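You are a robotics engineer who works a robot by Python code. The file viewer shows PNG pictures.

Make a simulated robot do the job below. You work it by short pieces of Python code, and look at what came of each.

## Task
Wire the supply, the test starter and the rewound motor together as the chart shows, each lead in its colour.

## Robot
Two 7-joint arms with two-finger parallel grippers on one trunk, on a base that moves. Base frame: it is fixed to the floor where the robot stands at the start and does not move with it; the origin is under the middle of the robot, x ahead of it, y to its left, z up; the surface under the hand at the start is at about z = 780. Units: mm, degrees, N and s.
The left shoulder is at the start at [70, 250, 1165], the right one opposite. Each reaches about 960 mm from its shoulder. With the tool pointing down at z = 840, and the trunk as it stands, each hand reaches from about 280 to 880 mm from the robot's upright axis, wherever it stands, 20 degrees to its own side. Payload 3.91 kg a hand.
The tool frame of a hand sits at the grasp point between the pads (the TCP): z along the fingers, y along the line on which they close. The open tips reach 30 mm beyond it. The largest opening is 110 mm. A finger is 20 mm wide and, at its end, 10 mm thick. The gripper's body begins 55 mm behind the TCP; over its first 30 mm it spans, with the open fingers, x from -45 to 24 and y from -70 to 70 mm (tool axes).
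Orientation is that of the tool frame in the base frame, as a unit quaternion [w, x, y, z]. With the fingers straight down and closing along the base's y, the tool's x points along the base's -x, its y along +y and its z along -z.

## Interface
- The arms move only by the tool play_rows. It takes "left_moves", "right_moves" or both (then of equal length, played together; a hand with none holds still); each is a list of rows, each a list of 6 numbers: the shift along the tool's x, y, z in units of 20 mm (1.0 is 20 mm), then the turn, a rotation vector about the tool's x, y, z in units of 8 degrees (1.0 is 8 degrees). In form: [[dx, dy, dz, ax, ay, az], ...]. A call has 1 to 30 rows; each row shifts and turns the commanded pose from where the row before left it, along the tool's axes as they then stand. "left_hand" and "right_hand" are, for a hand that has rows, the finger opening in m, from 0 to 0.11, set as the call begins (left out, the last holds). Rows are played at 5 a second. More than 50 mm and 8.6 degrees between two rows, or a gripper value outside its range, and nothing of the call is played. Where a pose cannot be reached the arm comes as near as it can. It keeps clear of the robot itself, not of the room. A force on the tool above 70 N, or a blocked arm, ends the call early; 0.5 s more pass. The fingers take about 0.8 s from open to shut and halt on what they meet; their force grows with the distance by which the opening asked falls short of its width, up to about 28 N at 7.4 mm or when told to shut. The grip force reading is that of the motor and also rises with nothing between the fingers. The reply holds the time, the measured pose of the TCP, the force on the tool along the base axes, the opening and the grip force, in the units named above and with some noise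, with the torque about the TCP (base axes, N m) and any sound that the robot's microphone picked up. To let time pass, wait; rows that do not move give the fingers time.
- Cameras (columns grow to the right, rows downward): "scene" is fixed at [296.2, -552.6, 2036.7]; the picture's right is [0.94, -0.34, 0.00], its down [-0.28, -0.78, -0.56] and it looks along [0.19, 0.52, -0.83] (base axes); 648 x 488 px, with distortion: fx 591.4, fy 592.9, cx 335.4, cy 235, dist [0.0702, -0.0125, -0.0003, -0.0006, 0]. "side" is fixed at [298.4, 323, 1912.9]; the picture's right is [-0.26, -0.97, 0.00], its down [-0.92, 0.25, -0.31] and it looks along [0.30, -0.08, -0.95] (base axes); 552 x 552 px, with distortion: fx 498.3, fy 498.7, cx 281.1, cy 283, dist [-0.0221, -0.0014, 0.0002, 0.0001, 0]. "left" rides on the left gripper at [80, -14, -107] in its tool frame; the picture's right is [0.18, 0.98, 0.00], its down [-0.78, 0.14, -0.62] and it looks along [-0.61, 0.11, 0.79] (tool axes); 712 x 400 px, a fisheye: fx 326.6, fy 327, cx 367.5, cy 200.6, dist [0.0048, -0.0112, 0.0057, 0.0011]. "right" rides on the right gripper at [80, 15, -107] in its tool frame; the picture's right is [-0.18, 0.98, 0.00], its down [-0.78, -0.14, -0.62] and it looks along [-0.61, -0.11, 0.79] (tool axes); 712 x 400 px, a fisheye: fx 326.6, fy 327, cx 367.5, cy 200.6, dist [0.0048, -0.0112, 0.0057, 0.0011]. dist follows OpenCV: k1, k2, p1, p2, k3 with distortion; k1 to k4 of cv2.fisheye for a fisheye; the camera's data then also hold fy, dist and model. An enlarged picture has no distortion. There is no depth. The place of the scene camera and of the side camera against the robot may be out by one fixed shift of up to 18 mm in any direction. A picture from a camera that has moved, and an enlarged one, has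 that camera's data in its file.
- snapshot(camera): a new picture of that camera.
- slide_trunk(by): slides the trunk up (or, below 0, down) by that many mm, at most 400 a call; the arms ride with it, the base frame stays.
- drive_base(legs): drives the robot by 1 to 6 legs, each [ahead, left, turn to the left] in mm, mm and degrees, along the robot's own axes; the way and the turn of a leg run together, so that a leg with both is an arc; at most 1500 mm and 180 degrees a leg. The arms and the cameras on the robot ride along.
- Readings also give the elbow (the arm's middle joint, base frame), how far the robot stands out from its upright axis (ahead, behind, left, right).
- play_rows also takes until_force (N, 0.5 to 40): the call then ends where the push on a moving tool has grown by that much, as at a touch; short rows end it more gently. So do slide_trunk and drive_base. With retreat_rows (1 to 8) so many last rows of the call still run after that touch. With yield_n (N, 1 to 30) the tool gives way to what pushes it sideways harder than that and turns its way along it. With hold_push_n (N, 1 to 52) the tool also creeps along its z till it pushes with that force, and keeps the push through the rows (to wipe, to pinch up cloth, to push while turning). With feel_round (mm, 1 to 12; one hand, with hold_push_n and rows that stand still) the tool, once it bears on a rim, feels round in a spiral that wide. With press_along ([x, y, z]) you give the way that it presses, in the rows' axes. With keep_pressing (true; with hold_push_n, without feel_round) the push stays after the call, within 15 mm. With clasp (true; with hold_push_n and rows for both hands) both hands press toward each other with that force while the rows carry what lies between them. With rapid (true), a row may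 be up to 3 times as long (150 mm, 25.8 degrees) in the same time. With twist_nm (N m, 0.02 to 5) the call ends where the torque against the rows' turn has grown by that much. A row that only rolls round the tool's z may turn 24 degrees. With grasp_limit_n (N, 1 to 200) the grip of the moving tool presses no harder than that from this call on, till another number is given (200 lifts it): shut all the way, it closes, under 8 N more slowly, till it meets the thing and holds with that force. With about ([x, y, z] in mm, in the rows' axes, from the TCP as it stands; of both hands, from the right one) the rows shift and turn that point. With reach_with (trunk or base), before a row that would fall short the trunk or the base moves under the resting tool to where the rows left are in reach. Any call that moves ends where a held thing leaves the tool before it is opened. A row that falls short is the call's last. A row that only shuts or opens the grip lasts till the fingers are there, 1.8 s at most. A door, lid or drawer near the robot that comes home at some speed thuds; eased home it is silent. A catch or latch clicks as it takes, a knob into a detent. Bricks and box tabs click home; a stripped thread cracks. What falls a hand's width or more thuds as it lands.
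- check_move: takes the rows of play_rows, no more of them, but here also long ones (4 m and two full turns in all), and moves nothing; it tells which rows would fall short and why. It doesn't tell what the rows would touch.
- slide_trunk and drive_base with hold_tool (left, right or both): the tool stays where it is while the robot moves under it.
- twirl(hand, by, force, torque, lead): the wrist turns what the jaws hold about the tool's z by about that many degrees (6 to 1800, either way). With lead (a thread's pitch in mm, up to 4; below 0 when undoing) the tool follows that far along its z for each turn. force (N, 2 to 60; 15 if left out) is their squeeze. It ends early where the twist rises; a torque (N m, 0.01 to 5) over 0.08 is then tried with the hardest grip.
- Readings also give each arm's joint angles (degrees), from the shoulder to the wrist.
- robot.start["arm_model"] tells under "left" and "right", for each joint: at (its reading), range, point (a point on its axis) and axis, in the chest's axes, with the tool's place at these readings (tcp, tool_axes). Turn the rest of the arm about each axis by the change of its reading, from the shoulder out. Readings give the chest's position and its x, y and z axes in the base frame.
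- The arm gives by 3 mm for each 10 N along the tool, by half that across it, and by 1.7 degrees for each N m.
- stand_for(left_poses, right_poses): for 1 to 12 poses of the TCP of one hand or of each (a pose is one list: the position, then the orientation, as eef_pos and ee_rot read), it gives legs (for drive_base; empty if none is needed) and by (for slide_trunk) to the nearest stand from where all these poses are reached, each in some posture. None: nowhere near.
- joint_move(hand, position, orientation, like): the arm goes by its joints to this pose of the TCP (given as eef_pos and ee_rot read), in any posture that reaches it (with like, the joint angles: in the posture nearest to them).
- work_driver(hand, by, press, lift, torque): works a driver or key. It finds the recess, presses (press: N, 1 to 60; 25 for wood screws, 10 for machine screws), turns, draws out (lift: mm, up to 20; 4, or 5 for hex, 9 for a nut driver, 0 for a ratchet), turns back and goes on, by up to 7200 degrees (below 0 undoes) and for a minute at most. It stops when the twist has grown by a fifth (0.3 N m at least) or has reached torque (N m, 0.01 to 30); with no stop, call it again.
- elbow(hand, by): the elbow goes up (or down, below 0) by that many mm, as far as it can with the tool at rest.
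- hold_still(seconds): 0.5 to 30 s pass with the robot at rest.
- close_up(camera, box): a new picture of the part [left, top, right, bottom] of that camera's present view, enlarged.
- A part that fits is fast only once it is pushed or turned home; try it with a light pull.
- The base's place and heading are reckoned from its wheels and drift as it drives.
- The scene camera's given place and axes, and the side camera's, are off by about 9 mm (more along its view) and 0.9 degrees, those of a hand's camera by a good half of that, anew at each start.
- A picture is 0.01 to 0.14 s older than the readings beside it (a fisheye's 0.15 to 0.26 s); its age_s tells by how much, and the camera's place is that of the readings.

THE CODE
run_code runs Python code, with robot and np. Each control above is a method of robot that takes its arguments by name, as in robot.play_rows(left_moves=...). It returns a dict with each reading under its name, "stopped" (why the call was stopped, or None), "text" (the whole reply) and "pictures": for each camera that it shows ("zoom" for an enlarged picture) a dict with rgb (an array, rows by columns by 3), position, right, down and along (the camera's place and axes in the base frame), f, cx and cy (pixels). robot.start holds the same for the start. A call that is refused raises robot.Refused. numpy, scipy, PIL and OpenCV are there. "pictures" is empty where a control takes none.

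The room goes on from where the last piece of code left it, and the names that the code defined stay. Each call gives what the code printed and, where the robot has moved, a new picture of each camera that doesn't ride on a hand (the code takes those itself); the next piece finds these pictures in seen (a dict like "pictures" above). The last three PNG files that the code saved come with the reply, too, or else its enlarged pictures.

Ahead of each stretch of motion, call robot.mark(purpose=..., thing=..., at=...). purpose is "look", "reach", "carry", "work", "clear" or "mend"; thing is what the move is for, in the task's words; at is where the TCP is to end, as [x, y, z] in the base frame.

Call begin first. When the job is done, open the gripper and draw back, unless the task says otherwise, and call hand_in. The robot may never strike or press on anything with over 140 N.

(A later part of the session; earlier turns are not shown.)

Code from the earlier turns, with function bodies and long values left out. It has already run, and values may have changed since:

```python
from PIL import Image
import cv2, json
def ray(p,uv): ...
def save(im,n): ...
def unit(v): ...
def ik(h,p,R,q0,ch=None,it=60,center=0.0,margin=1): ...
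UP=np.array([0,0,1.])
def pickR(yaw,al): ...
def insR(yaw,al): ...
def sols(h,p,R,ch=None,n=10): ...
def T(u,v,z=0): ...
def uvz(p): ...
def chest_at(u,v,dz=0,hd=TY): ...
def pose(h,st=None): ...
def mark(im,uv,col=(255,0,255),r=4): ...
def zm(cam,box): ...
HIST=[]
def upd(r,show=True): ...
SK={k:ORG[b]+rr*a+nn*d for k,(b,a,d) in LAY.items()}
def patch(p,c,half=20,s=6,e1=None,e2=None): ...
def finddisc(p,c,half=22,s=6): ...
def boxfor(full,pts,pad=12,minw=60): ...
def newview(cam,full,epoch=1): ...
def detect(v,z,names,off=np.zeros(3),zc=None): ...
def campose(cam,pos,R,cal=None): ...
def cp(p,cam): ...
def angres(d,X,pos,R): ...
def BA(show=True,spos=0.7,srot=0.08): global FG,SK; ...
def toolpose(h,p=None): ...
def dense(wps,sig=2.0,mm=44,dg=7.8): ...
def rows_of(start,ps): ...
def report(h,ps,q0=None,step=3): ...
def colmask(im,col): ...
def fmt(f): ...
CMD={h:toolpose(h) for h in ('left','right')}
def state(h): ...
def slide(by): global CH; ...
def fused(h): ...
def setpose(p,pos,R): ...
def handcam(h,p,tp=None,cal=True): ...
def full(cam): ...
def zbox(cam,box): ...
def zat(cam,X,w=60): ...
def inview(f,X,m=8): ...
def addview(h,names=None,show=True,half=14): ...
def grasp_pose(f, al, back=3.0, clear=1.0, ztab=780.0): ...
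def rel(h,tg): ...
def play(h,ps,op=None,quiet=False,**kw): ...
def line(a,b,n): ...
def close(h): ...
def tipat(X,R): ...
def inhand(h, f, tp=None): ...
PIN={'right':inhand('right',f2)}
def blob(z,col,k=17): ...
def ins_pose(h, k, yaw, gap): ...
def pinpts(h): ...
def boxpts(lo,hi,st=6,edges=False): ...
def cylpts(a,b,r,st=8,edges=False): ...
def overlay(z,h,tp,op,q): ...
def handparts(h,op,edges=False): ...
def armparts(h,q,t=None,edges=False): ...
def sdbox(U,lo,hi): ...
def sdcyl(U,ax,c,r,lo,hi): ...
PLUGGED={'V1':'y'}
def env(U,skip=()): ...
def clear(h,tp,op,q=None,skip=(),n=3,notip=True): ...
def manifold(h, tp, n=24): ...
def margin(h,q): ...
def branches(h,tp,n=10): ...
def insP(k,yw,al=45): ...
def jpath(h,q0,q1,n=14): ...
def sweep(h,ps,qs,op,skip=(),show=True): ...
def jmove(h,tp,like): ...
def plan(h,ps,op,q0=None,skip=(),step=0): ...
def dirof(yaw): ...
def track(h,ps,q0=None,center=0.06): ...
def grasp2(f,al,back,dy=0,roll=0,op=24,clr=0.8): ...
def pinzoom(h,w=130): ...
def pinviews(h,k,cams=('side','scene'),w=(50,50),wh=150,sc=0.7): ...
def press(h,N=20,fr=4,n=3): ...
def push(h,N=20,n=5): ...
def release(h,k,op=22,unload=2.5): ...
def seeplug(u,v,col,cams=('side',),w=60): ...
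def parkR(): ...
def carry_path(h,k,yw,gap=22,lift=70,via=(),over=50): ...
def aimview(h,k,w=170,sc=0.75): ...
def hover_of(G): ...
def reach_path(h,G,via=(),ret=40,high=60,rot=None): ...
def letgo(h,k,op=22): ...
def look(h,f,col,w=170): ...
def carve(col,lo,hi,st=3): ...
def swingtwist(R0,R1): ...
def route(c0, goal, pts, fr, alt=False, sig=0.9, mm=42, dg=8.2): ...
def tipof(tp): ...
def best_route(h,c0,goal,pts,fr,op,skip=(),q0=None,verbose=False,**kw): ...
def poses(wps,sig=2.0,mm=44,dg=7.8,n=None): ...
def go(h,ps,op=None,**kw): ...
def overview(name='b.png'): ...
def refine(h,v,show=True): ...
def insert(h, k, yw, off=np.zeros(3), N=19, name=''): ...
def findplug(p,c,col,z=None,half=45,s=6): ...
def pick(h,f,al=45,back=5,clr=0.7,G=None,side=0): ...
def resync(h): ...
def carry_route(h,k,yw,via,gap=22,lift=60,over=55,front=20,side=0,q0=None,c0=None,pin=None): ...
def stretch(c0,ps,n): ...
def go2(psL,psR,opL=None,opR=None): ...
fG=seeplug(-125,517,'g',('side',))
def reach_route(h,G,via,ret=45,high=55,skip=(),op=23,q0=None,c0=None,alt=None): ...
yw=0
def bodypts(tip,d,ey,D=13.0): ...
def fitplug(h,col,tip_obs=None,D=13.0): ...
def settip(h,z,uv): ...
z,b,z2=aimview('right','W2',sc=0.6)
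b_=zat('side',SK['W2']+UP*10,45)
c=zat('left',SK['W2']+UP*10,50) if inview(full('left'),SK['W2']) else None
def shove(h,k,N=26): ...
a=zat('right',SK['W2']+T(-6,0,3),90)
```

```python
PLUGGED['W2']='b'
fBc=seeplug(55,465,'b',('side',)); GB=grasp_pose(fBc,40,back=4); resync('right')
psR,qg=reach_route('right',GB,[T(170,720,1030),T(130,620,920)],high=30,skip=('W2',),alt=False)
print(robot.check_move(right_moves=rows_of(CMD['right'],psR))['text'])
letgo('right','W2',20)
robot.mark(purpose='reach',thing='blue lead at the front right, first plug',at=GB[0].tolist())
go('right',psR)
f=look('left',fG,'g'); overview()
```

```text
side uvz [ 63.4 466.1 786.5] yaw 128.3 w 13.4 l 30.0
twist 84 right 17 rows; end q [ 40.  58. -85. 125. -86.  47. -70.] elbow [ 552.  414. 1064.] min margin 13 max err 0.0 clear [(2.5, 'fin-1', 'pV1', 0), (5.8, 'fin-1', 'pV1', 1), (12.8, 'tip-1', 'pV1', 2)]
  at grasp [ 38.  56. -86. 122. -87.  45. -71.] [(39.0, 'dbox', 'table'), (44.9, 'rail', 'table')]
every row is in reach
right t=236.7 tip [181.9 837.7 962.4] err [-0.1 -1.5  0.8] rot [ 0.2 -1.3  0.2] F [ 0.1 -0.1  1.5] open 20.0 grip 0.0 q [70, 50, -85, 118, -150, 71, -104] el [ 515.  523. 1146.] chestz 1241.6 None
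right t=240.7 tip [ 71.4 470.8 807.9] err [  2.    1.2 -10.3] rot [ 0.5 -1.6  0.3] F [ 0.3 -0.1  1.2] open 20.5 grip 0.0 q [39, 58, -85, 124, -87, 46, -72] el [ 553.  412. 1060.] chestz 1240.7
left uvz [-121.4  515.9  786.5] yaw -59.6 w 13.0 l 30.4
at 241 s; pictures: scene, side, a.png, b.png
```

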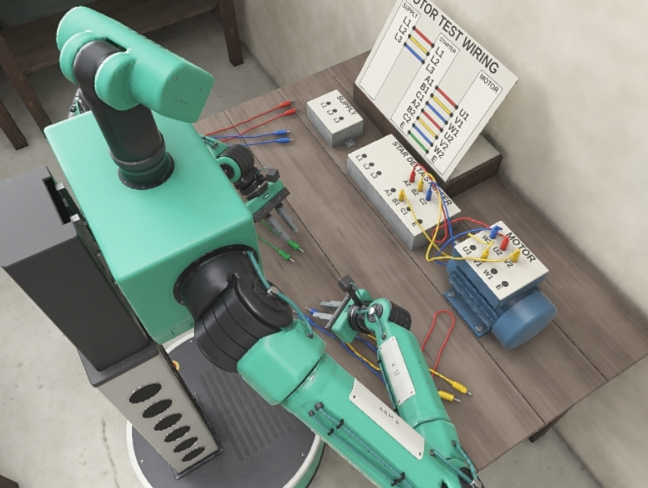

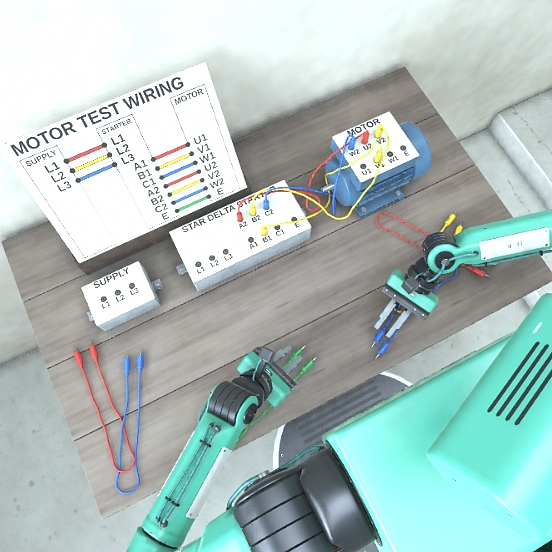

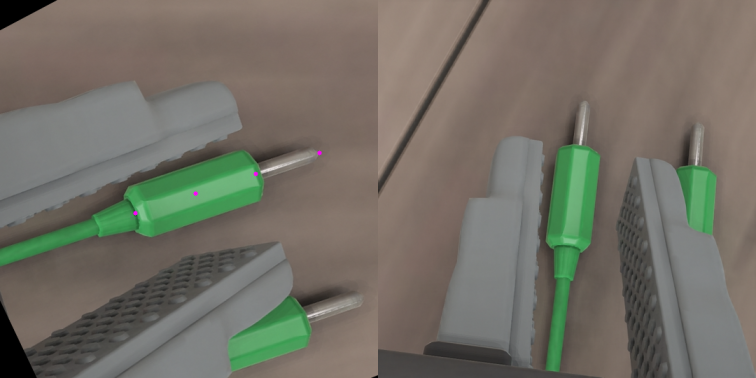

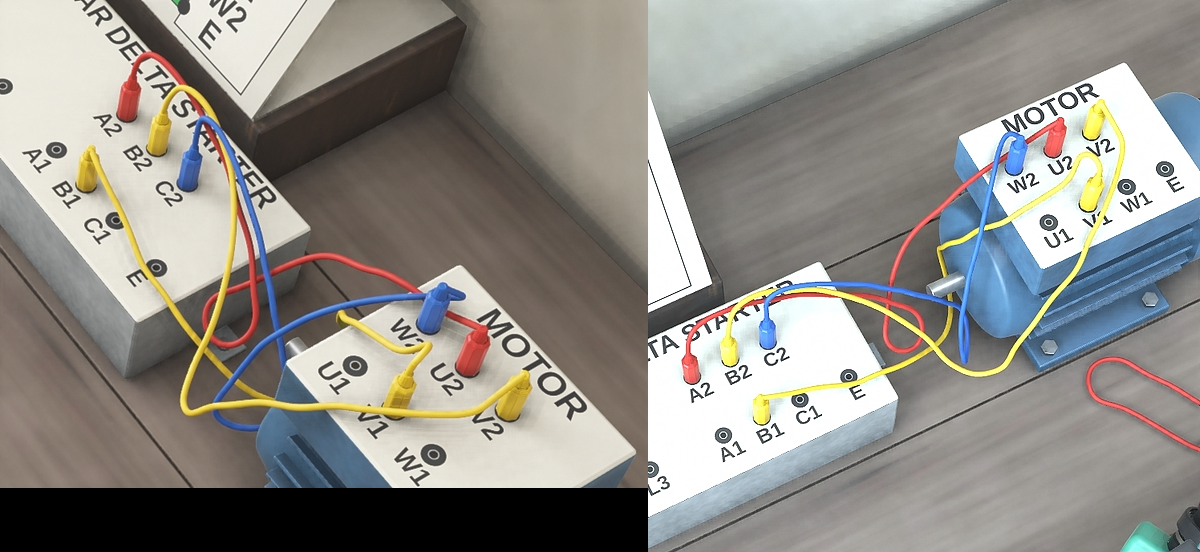

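```python
def resync(h): CMD[h]=fused(h)[:2]
def letgo(h,k,op=20):
    a=fused(h)[:2]; p,R=CMD[h]; robot.mark(purpose='clear',thing=f'plug in socket {k}',at=(p-R[:,2]*40).tolist())
    r=upd(robot.play_rows(**{h+'_moves':[[0]*6],h+'_hand':op/1000}),False); print(state(h),r.get('heard'))
def prof(col,k,du=(-20,20),dv=30,dz=70):
    s=uvz(SK[k]); U=carve(col,(s[0]+du[0],s[1]-dv,s[2]+1),(s[0]+du[1],s[1]+dv,s[2]+dz),1.5)-s
    print(k,col,[(u0,np.median(U[(U[:,0]>=u0-3)&(U[:,0]<u0+3)],0)[1:].round().tolist()) for u0 in range(du[0]+5,du[1],10) if ((U[:,0]>=u0-3)&(U[:,0]<u0+3)).any()])
prof('y','E'); prof('y','C1')
resync('right'); resync('left')
zp=pick('left',f,al=40,back=4,clr=1.0)
yw=-10; ps,I=carry_route('left','E',yw,[T(-60,650,960)],over=45,front=5)
robot.mark(purpose='carry',thing='green lead, first plug to starter E',at=I[0].tolist())
go('left',ps)
v=addview('left'); refine('left',v); z,b,z2=aimview('left','E')
```

```text
E y [(-15, [-9.0, 16.0]), (-5, [-12.0, 16.0]), (5, [-20.0, 26.0]), (15, [-18.0, 23.0])]
C1 y [(-15, [-6.0, 38.0]), (-5, [-8.0, 34.0]), (5, [-8.0, 30.0]), (15, [-9.0, 25.0])]
Fz 0.0 corner 779.4 pin [17.7  0.  52.9]
left t=242.2 tip [-120.   518.1  787.5] err [-0.9  1.4 -1.1] rot [-0.1  0.   0.2] F [0.7 0.5 1.1] open 11.4 grip 28.0 q [-10, 49, -40, 129, 49, -40, 152] el [-570.  240.  967.] chestz 1240.7
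[[364.6, 289.0], [347.9, 431.0], [314.7, 712.5]]
twist 134 left 20 rows; end q [ 60.  17. -83. 107.  23. -86.  76.] elbow [-378.  606. 1042.] min margin 3 max err 0.0 clear [(45.0, 'tip-1', 'sta', 19), (55.4, 'dbox', 'table', 0), (60.3, 'tip1', 'pB1', 18)]
  seated [ 57.  17. -85. 104.  19. -82.  77.] [(20.8, 'fin-1', 'sta'), (20.8, 'fin1', 'sta'), (44.8, 'fin1', 'pB1')]
  last tips [[-38, -75, 103], [-29, -59, 102], [-20, -42, 100], [-11, -26, 98], [-3, -11, 92], [0, -3, 67], [0, -1, 51]]
left t=246.8 tip [ 15.  787.1 898.2] err [ 1.8  0.3 -2.1] rot [-0.1  0.3  0.3] F [ 0.6  0.5 -0.7] open 11.4 grip 27.8 q [60, 18, -84, 106, 23, -85, 77] el [-377.  607. 1043.] chestz 1240.7
left {'L1': [-0.8, -0.3], 'L2': [-0.5, -0.2], 'L3': [-0.1, -0.4], 'C1': [0.5, -0.5]}
refined by [-0.75, 0.49, 0.01] [-0.13, -0.06, -0.14] rms 0.01 pin moved [-0.57, 0.51, 0.03]
pin px [[345.4, 404.9], [333.4, 506.7]] socket None
at 255 s; pictures: scene, side, p.png, a.png
```

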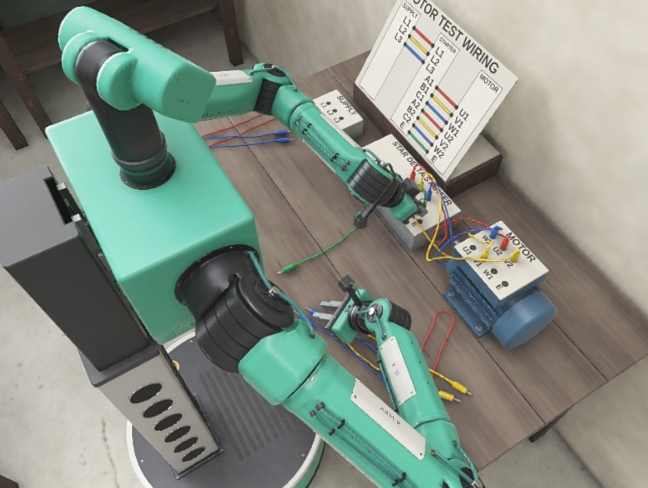

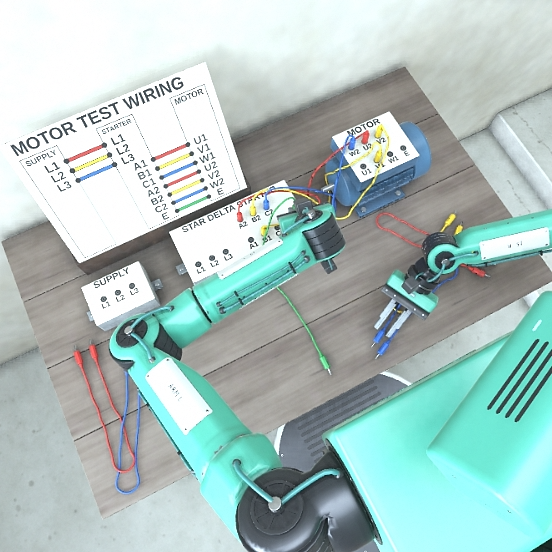

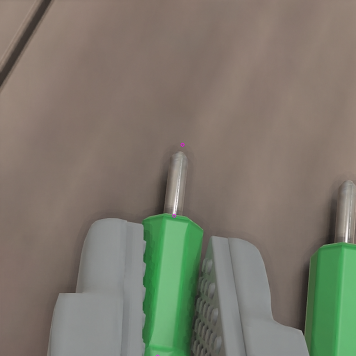

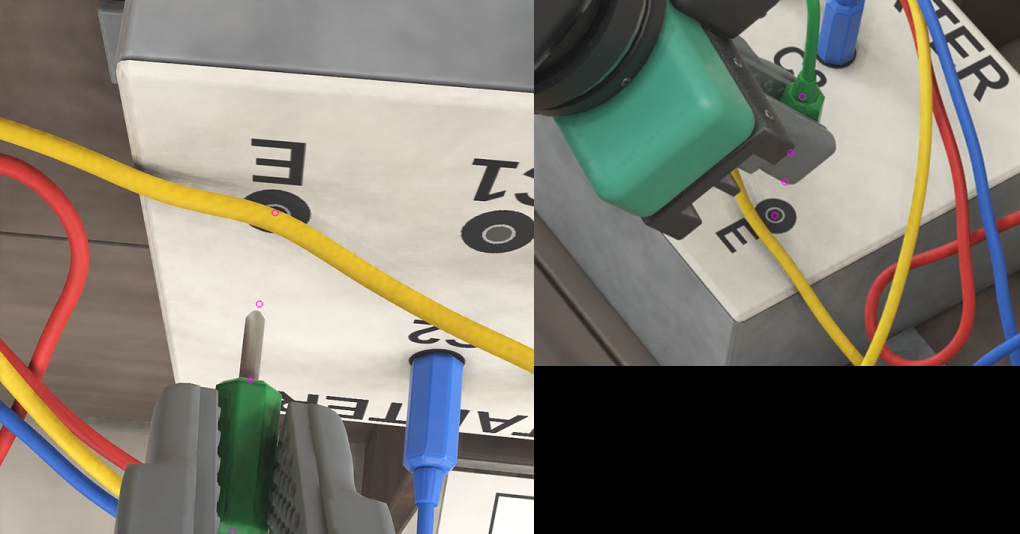

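```python
settip('left',z,np.array([255.3,310.5])/0.75)
r,d=insert('left','E',yw,name='green',N=20)
z,b,z2=aimview('left','E',sc=0.55)
fG2=seeplug(-90,470,'g',('side',),w=70)
```

```text
tip along -1.9 side -0.6
stopped in row 13  heard snap pin-socket [  0.9  -0.7 -16. ]
left t=259.5 tip [ 13.  786.5 859.4] err [ 1.  -0.1 -0.7] rot [-0.1 -0.5  0.1] F [ 0.  -0.3  1.5] open 11.4 grip 28.1 q [57, 18, -86, 104, 18, -81, 78] el [-379.  594. 1029.] chestz 1241.2
pin px [[359.7, 273.6], [348.8, 382.3]] socket None
side uvz [-72.4 471.9 786.5] yaw -169.7 w 13.4 l 29.2
at 259 s; pictures: scene, side, a.png
```

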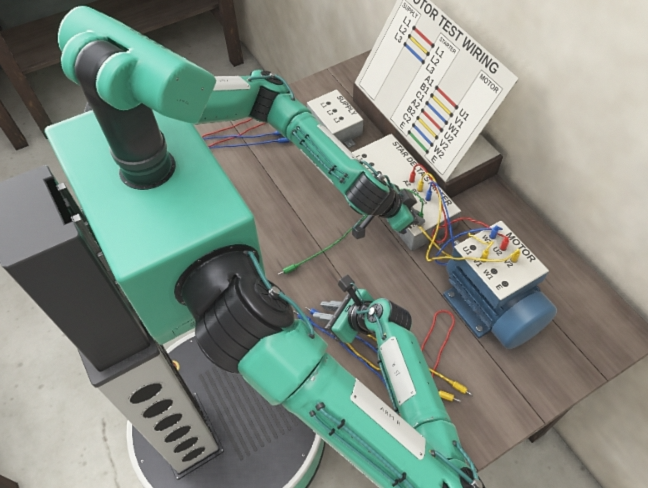

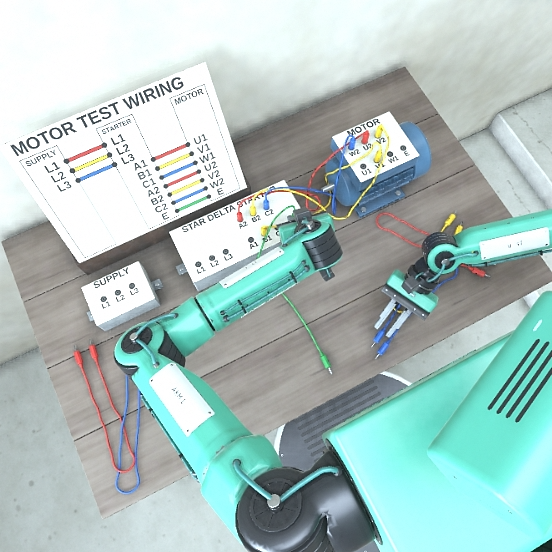

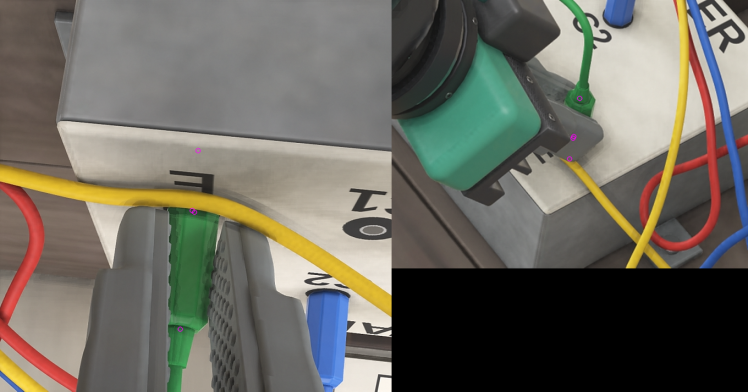

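```python
from scipy.spatial import cKDTree
PLUGGED['E']='g'
fRa=seeplug(-535,735,'r',('side',)); GA=grasp_pose(fRa,45,back=5)
letgo('left','E',21); resync('left')
VERB=True
psL,qg=reach_route('left',GA,[T(-40,710,990),T(-300,680,960)],high=45,skip=('E',))
carry_route('left','sL1',0,[T(-510,740,900)],q0=qg,c0=GA,pin=inhand('left',fRa,GA))
G=grasp_pose(fG2,45,back=5); H=hover_of(G); c0=CMD['right']
psR,q=best_route('right',c0,H,[tipof(c0)+UP*35+T(-15,0),tipof(H)+T(15,10,35)],[0.1,0.9],22); qg=track('right',line(H,G,2),q)[-1][0]; print(qg.round(),clear('right',G,22,qg))
for yw_ in (10,25): carry_route('right','mE',yw_,[T(40,600,1000),T(200,690,1070)],q0=qg,c0=G,pin=inhand('right',fG2,G),over=45,front=20)
VERB=False
def armgap(psL,psR):
    out=[]
    for (a,qa),(b_,qb) in zip(zip(psL,[q for q,_ in track('left',psL)]),zip(psR,[q for q,_ in track('right',psR)])):
        A=np.vstack([P@a[1].T+a[0] for P in handparts('left',22,True).values()]+list(armparts('left',qa,a[0]).values())); B=np.vstack([P@b_[1].T+b_[0] for P in handparts('right',22,True).values()]+list(armparts('right',qb,b_[0]).values()))
        out.append(round(float(cKDTree(A).query(B)[0].min())))
    return out
psR2=[c0]*(len(psL)-len(psR))+psR; print(len(psL),len(psR),armgap(psL,psR2))
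Image.new('RGB',(8,8)).save('a.png')
```

```text
side uvz [-527.2  734.4  786.5] yaw 7.8 w 13.8 l 30.3
left t=260.0 tip [ 12.  786.7 860.2] err [0.1 0.4 0.3] rot [0.  0.1 0. ] F [ 0.4 -0.4  1.2] open 21.4 grip 0.0 q [57, 18, -86, 104, 19, -81, 77] el [-379.  596. 1032.] chestz 1241.2 None
   option 176 25 [  83.   84. -126.  110.    5.  -21.  -94.] err 0.0 lowest elbow 1031 margin 2
   option -184 26 [-13.  30.  20. 110.  43. -60. 168.] err 0.0 lowest elbow 898 margin 1
twist 176 left 25 rows; end q [  83.   84. -126.  110.    5.  -21.  -94.] elbow [-675.  328. 1217.] min margin 2 max err 0.0 clear [(18.0, 'tip-1', 'sta', 0), (37.1, 'tip1', 'sup', 24), (39.7, 'tip1', 'sup', 23)]
  at grasp [  75.   80. -122.  105.   -5.  -21.  -83.] [(29.3, 'tip1', 'sup'), (39.3, 'fin1', 'sup')]
   option 177 24 [ 104.   69. -139.  112. -159.   35.  -91.] err 80.3 lowest elbow 1211 margin 1
   option -183 25 [ 70.  75. -98. 112.  29. -40.  69.] err 0.0 lowest elbow 1191 margin 23
twist -183 left 25 rows; end q [ 70.  75. -98. 112.  29. -40.  69.] elbow [-659.  389. 1191.] min margin 23 max err 0.0 clear [(32.6, 'tip1', 'sup', 0), (33.1, 'tip1', 'sup', 1), (38.6, 'tip1', 'sup', 2)]
  seated [ 66.  72. -97. 109.  23. -38.  74.] [(18.6, 'fin-1', 'sup'), (18.6, 'fin1', 'sup'), (62.7, 'rail', 'sup')]
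  last tips [[-22, -42, 89], [-16, -37, 93], [-11, -32, 98], [-5, -26, 102], [-1, -19, 96], [0, -7, 66], [0, -2, 51]]
   option -43 10 [ 57.  14. -93.  98. -79.  87. -95.] err 0.0 lowest elbow 1020 margin 17
twist -43 right 10 rows; end q [ 57.  14. -93.  98. -79.  87. -95.] elbow [ 299.  596. 1020.] min margin 17 max err 0.0 clear [(74.1, 'dbox', 'table', 0), (78.2, 'dbox', 'table', 9), (92.3, 'dbox', 'table', 8)]
[ 55.  13. -95.  96. -81.  85. -97.] [(47.7, 'dbox', 'table'), (51.2, 'rail', 'table'), (63.2, 'body', 'table')]
   option -17 18 [  72.   72.  -83.  127. -137.   56. -123.] err 0.0 lowest elbow 1015 margin 15
twist -17 right 18 rows; end q [  72.   72.  -83.  127. -137.   56. -123.] elbow [ 597.  402. 1195.] min margin 15 max err 0.0 clear [(44.4, 'tip-1', 'term', 17), (54.7, 'tip1', 'pV1', 16), (64.6, 'dbox', 'table', 0)]
  seated [  68.   71.  -85.  125. -143.   53. -120.] [(19.1, 'fin-1', 'term'), (19.1, 'fin1', 'term'), (39.3, 'fin1', 'pV1')]
  last tips [[-105, -111, 105], [-73, -89, 112], [-49, -68, 108], [-26, -46, 102], [-5, -24, 92], [0, -8, 65], [0, -2, 51]]
   option -38 18 [  67.   75.  -76.  123. -122.   45. -148.] err 0.0 lowest elbow 1015 margin 18
twist -38 right 18 rows; end q [  67.   75.  -76.  123. -122.   45. -148.] elbow [ 604.  379. 1193.] min margin 18 max err 0.0 clear [(44.4, 'tip-1', 'term', 17), (56.7, 'tip1', 'pV1', 16), (64.7, 'dbox', 'table', 0)]
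  seated [  63.   74.  -78.  121. -127.   41. -146.] [(19.1, 'fin-1', 'term'), (19.1, 'fin1', 'term'), (40.7, 'tip1', 'pV1')]
  last tips [[-103, -109, 106], [-71, -88, 112], [-48, -67, 107], [-26, -46, 102], [-5, -24, 92], [1, -8, 65], [1, -1, 51]]
25 10 [95, 108, 126, 126, 129, 135, 138, 138, 148, 175, 211, 249, 279, 313, 344, 365, 364, 356, 351, 349, 350, 356, 360, 344, 336]
at 260 s; pictures: scene, side, a.png
```

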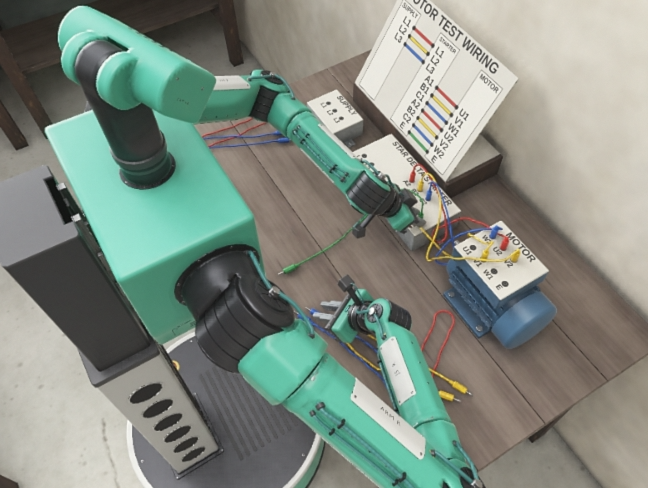

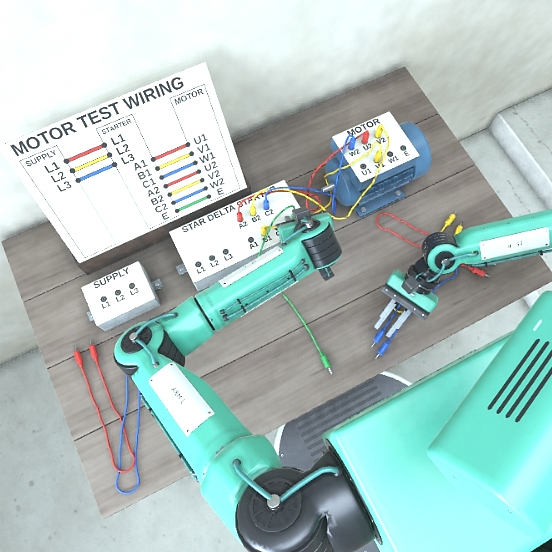

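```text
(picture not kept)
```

```python
robot.mark(purpose='reach',thing='green lead, second plug (right hand); red lead at the far left (left hand)',at=G[0].tolist())
psR2=[c0]*7+stretch(c0,psR,len(psL)-7); print(min(armgap(psL,psR2)))
go2(psL,psR2,opR=23)
f=look('right',fG2,'g'); overview()
```

```text
95
left t=266.3 tip [-528.1  728.7  816.2] err [-0.5  0.6 -2.5] rot [-0.2 -0.3 -0.1] F [-0.3 -0.3  0.1] open 21.4 grip 0.1 q [83, 84, -127, 110, 2, -21, -90] el [-676.  326. 1216.] chestz 1238.1
right t=266.3 tip [-71.1 476.7 818.4] err [ 1.  -1.6 -0.1] rot [-0.1 -0.1  0.2] F [ 0.4 -0.1 -0.6] open 23.5 grip 0.1 q [56, 14, -92, 99, -79, 87, -94] el [ 302.  592. 1017.] chestz 1238.1
right uvz [-71.3 470.9 786.5] yaw -169.4 w 13.3 l 29.8
at 266 s; pictures: scene, side, a.png, b.png
```

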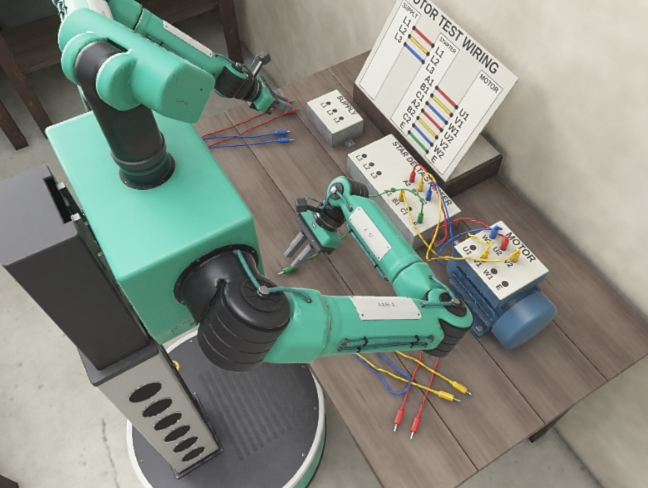

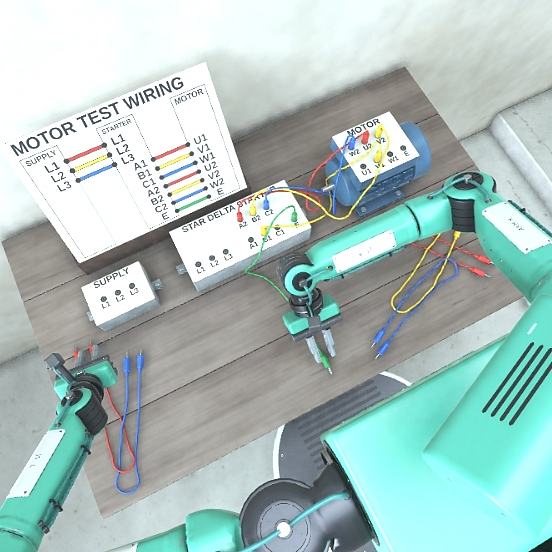

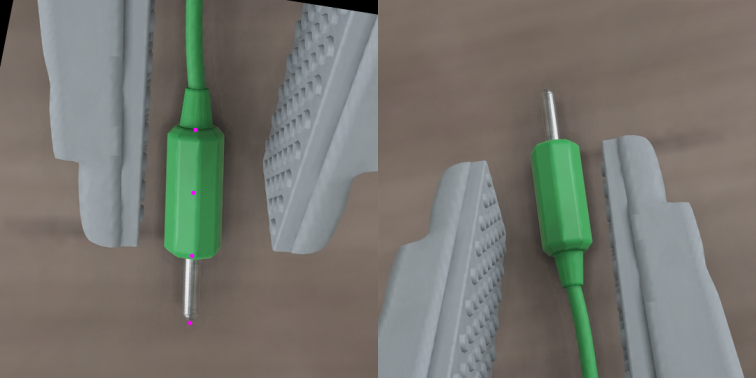

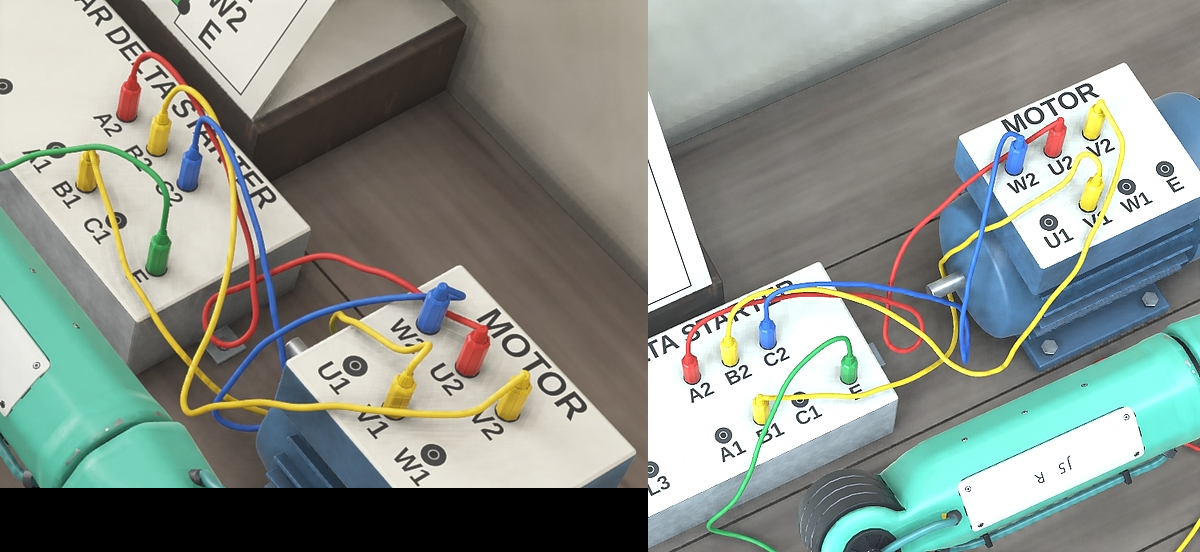

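```python
zp=pick('right',f,al=45,back=5,clr=1.0)
yw=15; ps,I=carry_route('right','mE',yw,[T(40,600,1000),T(200,690,1070)],over=45,front=20)
robot.mark(purpose='carry',thing='green lead, second plug to motor E',at=I[0].tolist())
go('right',ps)
v=addview('right'); refine('right',v); z,b,z2=aimview('right','mE')
os_=__import__('os'); os_.remove('p.png')
```

```text
Fz 0.2 corner 779.8 pin [20.5  0.  51.3]
right t=268.0 tip [-71.3 469.3 787.1] err [ 0.3 -0.1 -0.9] rot [-0.2 -0.  -0.2] F [ 0.3 -0.1  0.6] open 11.8 grip 27.5 q [54, 14, -94, 97, -82, 86, -96] el [ 297.  582. 1000.] chestz 1238.1
[[347.0, 278.8], [368.2, 439.7], [409.5, 754.1]]
twist -23 right 18 rows; end q [  69.   73.  -80.  125. -133.   52. -131.] elbow [ 599.  393. 1192.] min margin 16 max err 0.0 clear [(45.0, 'tip-1', 'term', 17), (55.3, 'tip1', 'pV1', 16), (64.6, 'dbox', 'table', 0)]
  seated [  66.   72.  -81.  124. -139.   49. -128.] [(19.8, 'fin-1', 'term'), (19.8, 'fin1', 'term'), (40.0, 'tip1', 'pV1')]
  last tips [[-105, -111, 105], [-73, -89, 112], [-49, -67, 108], [-26, -45, 102], [-5, -23, 92], [0, -7, 66], [0, -1, 52]]
right t=272.1 tip [ 283.9  786.  1005. ] err [ 1.8 -1.5 -1.1] rot [ 0.1 -0.   0.2] F [ 0.5 -0.6 -0.8] open 11.8 grip 27.8 q [63, 74, -73, 126, -133, 52, -132] el [ 601.  386. 1182.] chestz 1239.9
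right {'L2': [-1.5, 2.0], 'L3': [-1.3, 2.0], 'A1': [-1.1, 1.4], 'U1': [-0.2, 1.7], 'W1': [-0.0, 1.6], 'mE': [-0.0, 1.6]}
refined by [-0.13, -1.44, -0.33] [0.02, -0.28, 0.11] rms 0.09 pin moved [-0.13, -1.21, -0.24]
pin px [[359.7, 405.8], [374.8, 520.9]] socket ([-0.01, 0.01, -0.0], np.float64(14.15))
at 272 s; pictures: scene, side, a.png
```

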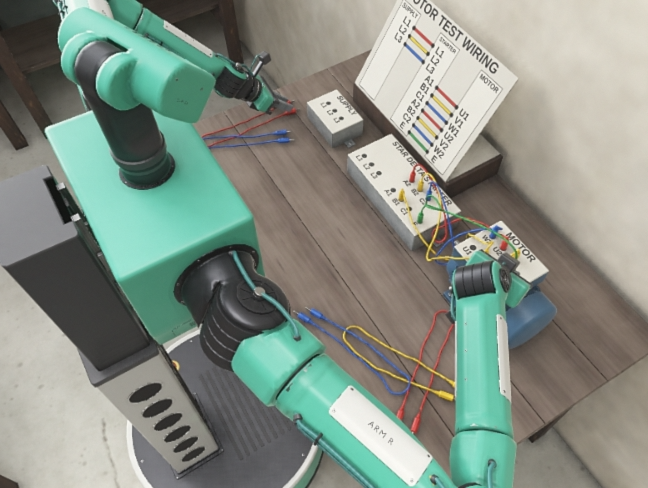

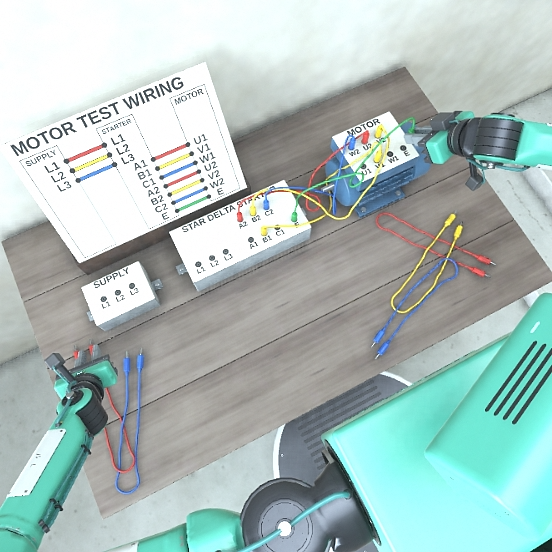

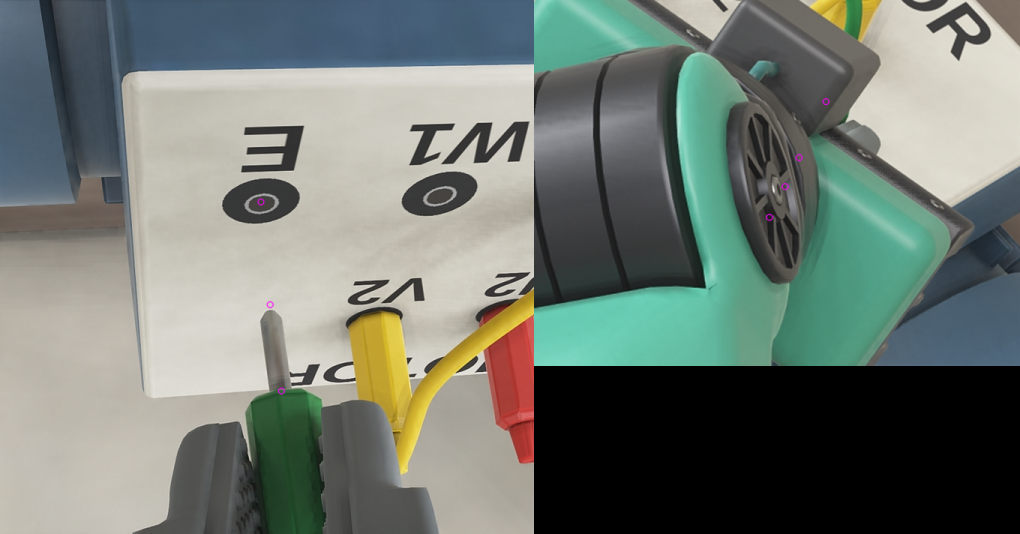

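```python
settip('right',z,np.array([270.8,309.5])/0.75)
r,d=insert('right','mE',yw,name='green',N=20)
z,b,z2=aimview('right','mE',sc=0.5)
fBc=seeplug(63,466,'b',('side',)); GB=grasp_pose(fBc,45,back=5)
```

```text
tip along -1.3 side 0.1
stopped in row 13  heard snap pin-socket [ -0.    1.6 -15.7]
right t=275.8 tip [283.6 788.9 967.2] err [ 2.5 -0.3  0.5] rot [ 0.2 -0.3  0.2] F [ 0.8 -1.4  2.3] open 11.8 grip 27.6 q [62, 72, -78, 124, -139, 49, -129] el [ 595.  391. 1170.] chestz 1234.8
pin px [[342.9, 263.6], [358.8, 386.2]] socket None
side uvz [ 63.4 466.1 786.5] yaw 128.3 w 13.5 l 30.0
at 276 s; pictures: scene, side, a.png
```

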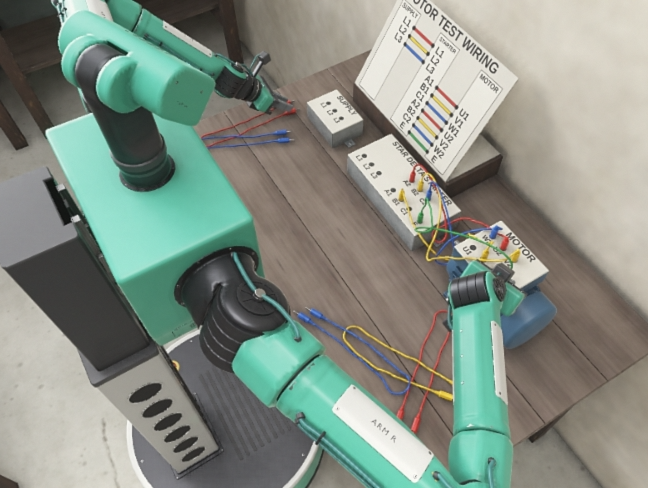

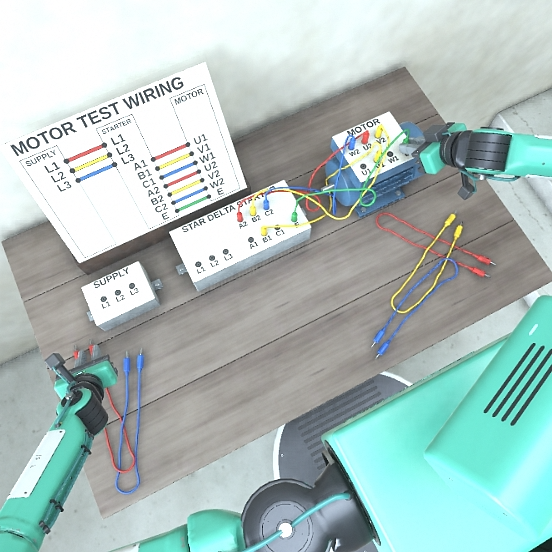

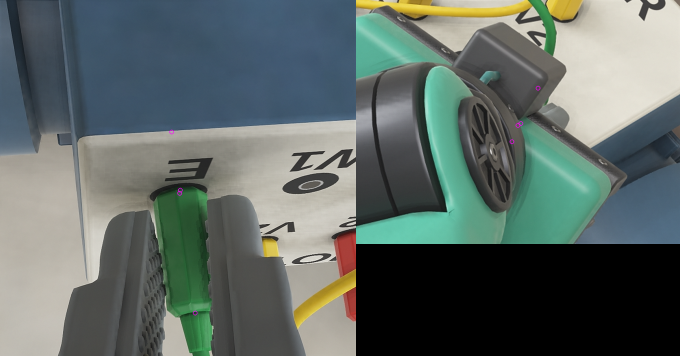

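```python
PLUGGED['mE']='g'
letgo('right','mE',21); resync('right')
psR,qg=reach_route('right',GB,[T(240,700,1010),T(150,610,910)],high=30,skip=('mE',),alt=False)
for yw_ in (10,20): carry_route('right','C1',yw_,[T(20,620,930)],q0=qg,c0=GB,pin=inhand('right',fBc,GB),over=50,front=0)
robot.mark(purpose='reach',thing='blue lead at the front right, first plug',at=GB[0].tolist())
go('right',psR)
f=look('right',fBc,'b'); overview(); prof('y','C1')
```

```text
right t=276.5 tip [281.1 790.2 965. ] err [ 0.1  1.  -1.7] rot [ 0.2 -0.1  0.2] F [ 0.4 -1.  -0.1] open 21.1 grip 0.1 q [62, 72, -78, 124, -139, 49, -129] el [ 597.  392. 1172.] chestz 1236.6 None
twist 99 right 18 rows; end q [ 43.  58. -87. 128. -93.  48. -61.] elbow [ 549.  426. 1069.] min margin 11 max err 0.0 clear [(15.2, 'tip-1', 'term', 0), (34.1, 'tip-1', 'term', 1), (40.2, 'tip-1', 'term', 2)]
  at grasp [ 41.  55. -88. 124. -96.  46. -62.] [(47.7, 'dbox', 'table'), (51.2, 'rail', 'table')]
twist -94 right 17 rows; end q [  75.   23. -102.  112. -156.   77.  -88.] elbow [ 359.  630. 1133.] min margin 8 max err 0.0 clear [(17.4, 'tip1', 'pB1', 16), (26.4, 'tip1', 'pB1', 15), (51.4, 'tip-1', 'pE', 14)]
  seated [  72.   22. -105.  109. -160.   74.  -86.] [(6.4, 'tip1', 'pB1'), (9.2, 'fin1', 'pB1'), (11.4, 'fin-1', 'pE')]
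  last tips [[32, -108, 88], [25, -82, 91], [17, -57, 94], [9, -32, 97], [2, -8, 95], [0, -2, 67], [0, -2, 51]]
twist -104 right 18 rows; end q [  72.   27.  -99.  113. -157.   69.  -99.] elbow [ 387.  614. 1121.] min margin 7 max err 0.0 clear [(19.0, 'tip1', 'pB1', 17), (28.3, 'tip-1', 'pE', 16), (50.0, 'tip-1', 'pE', 15)]
  seated [  69.   26. -101.  110. -161.   66.  -97.] [(6.4, 'tip1', 'pB1'), (9.2, 'fin-1', 'pE'), (13.5, 'fin1', 'pB1')]
  last tips [[30, -100, 89], [23, -76, 92], [16, -53, 95], [9, -29, 97], [2, -7, 95], [1, -2, 67], [1, -1, 51]]
right t=280.4 tip [ 69.3 467.6 818.3] err [ 0.2 -1.2 -0.4] rot [-0.1  0.4 -0.2] F [-0.7 -0.1  0.5] open 21.1 grip 0.0 q [44, 58, -88, 128, -93, 48, -61] el [ 549.  425. 1066.] chestz 1233.6
right uvz [ 64.7 466.3 786.5] yaw 128.0 w 13.1 l 28.8
C1 y [(-15, [-12.0, 43.0]), (-5, [-14.0, 40.0]), (5, [-12.0, 26.0]), (15, [-15.0, 20.0])]
at 280 s; pictures: scene, side, a.png, b.png
```

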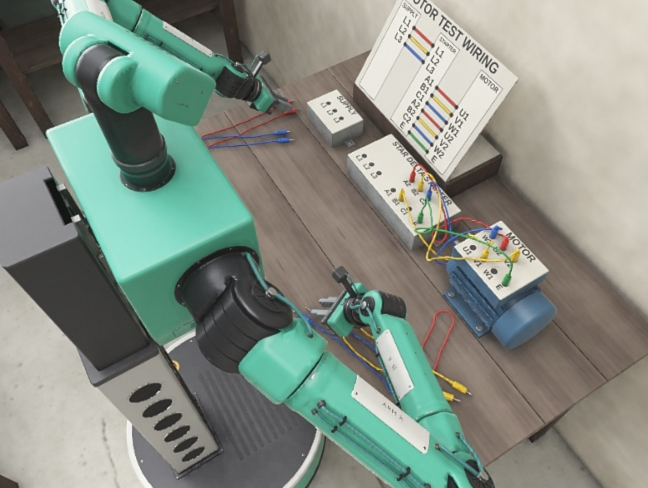

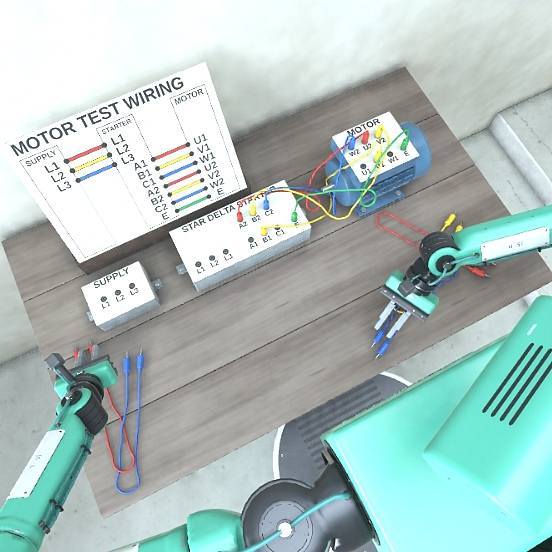

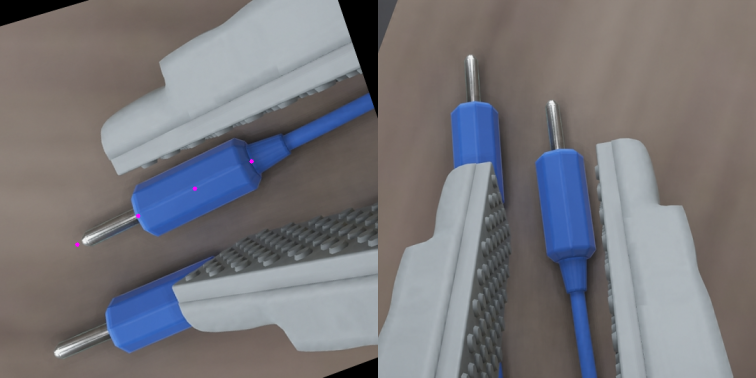

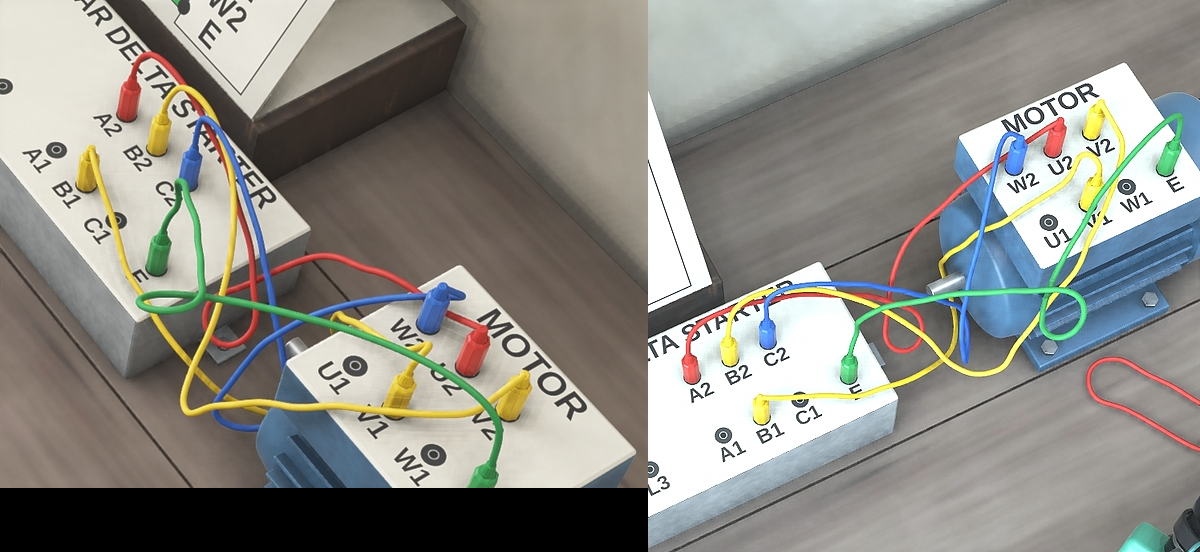

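```python
f2=seeplug(58,434,'b',('side',)); dd=f2['X']-fBc['X']; print('neighbour along',dd@fBc['d'],'left',dd@np.cross(UP,fBc['d']))
zp=pick('right',f,al=45,back=5,clr=1.0,side=-2)
yw=12; ps,I=carry_route('right','C1',yw,[T(20,620,930)],over=50,front=0)
robot.mark(purpose='carry',thing='blue lead, first plug to starter C1',at=I[0].tolist())
go('right',ps)
v=addview('right'); refine('right',v); z,b,z2=aimview('right','C1')
os_.remove('p.png')
```

```text
side uvz [ 57.4 437.7 786.5] yaw 125.6 w 13.3 l 29.9
neighbour along 17.79735826581816 left 22.940560235188407
Fz 2.8 corner 782.9 pin [17.7  0.  52.8]
right t=282.6 tip [ 62.6 466.4 789.6] err [ 0.8 -0.6  1.3] rot [0.  0.4 0. ] F [-0.6 -1.7  0.6] open 11.9 grip 28.2 q [41, 56, -88, 125, -95, 46, -62] el [ 542.  425. 1051.] chestz 1233.5
[[347.2, 277.9], [368.1, 437.1], [409.0, 748.2]]
twist -96 right 17 rows; end q [  74.   24. -102.  112. -156.   75.  -90.] elbow [ 365.  627. 1131.] min margin 8 max err 0.0 clear [(18.4, 'tip1', 'pB1', 16), (27.8, 'tip1', 'pB1', 15), (51.4, 'tip-1', 'pE', 14)]
  seated [  72.   23. -104.  109. -160.   73.  -88.] [(6.7, 'tip1', 'pB1'), (11.1, 'fin-1', 'pE'), (11.5, 'fin1', 'pB1')]
  last tips [[32, -108, 88], [25, -83, 91], [17, -58, 94], [10, -33, 97], [3, -10, 95], [1, -4, 67], [1, -3, 51]]
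right t=286.5 tip [-30.2 784.7 900.1] err [-0.5 -0.1  0. ] rot [-0.3  0.2  0.1] F [0.2 0.3 0. ] open 11.9 grip 28.5 q [74, 24, -101, 113, -156, 76, -90] el [ 367.  625. 1128.] chestz 1235.2
right {'sL2': [-5.6, 2.7], 'sL3': [-5.6, 2.9], 'L1': [-2.2, 1.7], 'L2': [-1.7, 1.6], 'L3': [-1.4, 1.6], 'A1': [-0.7, 1.3], 'C1': [-0.2, 1.3]}
refined by [0.0, -0.07, -0.38] [-0.17, 0.21, -0.02] rms 0.04 pin moved [0.11, -0.28, -0.49]
pin px [[368.5, 413.5], [383.4, 527.0]] socket ([0.05, 0.02, -0.0], np.float64(14.1))
at 287 s; pictures: scene, side, a.png
```

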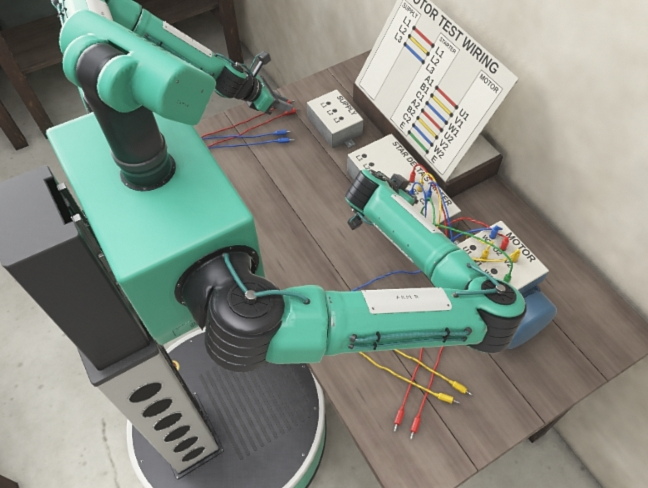

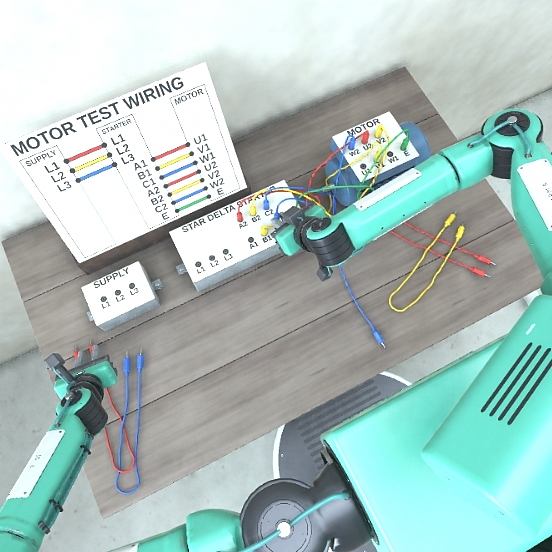

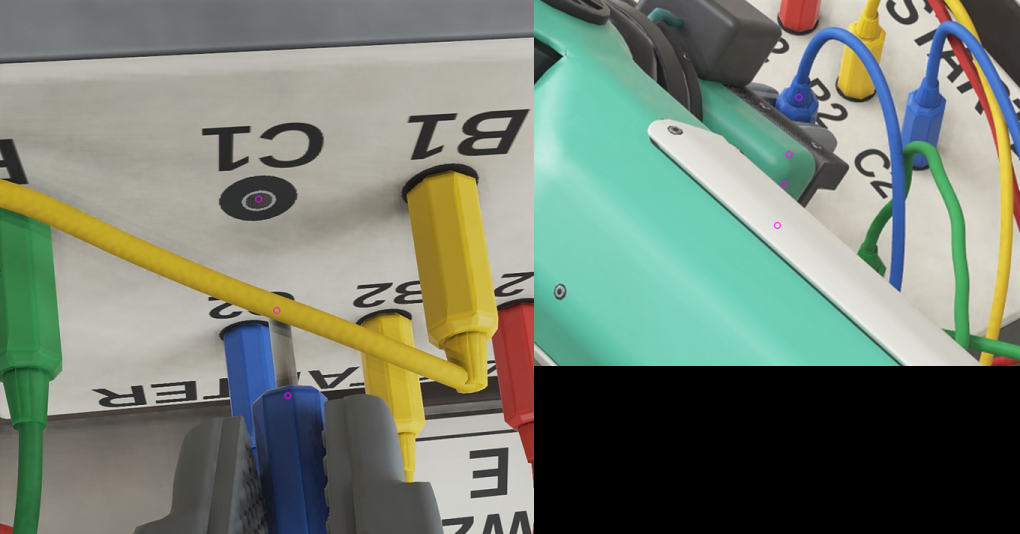

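```python
r,d=insert('right','C1',yw,name='blue',N=20)
z,b,z2=aimview('right','C1',sc=0.5)
fB2=seeplug(60,470,'b',('side',))
```

```text
stopped in row 12  heard snap pin-socket [  0.1   0.7 -16.2]
right t=290.4 tip [-29.8 784.1 862.4] err [-0.8 -0.4  0.9] rot [ 0.3 -0.7  0.1] F [-3.3  1.4  1.7] open 11.9 grip 28.4 q [71, 24, -104, 110, -161, 73, -88] el [ 366.  619. 1106.] chestz 1235.0
pin px [[341.3, 262.2], [357.1, 382.5]] socket None
side uvz [ 53.1 467.2 786.5] yaw -166.9 w 14.0 l 29.7
at 293 s; pictures: scene, side, a.png
```

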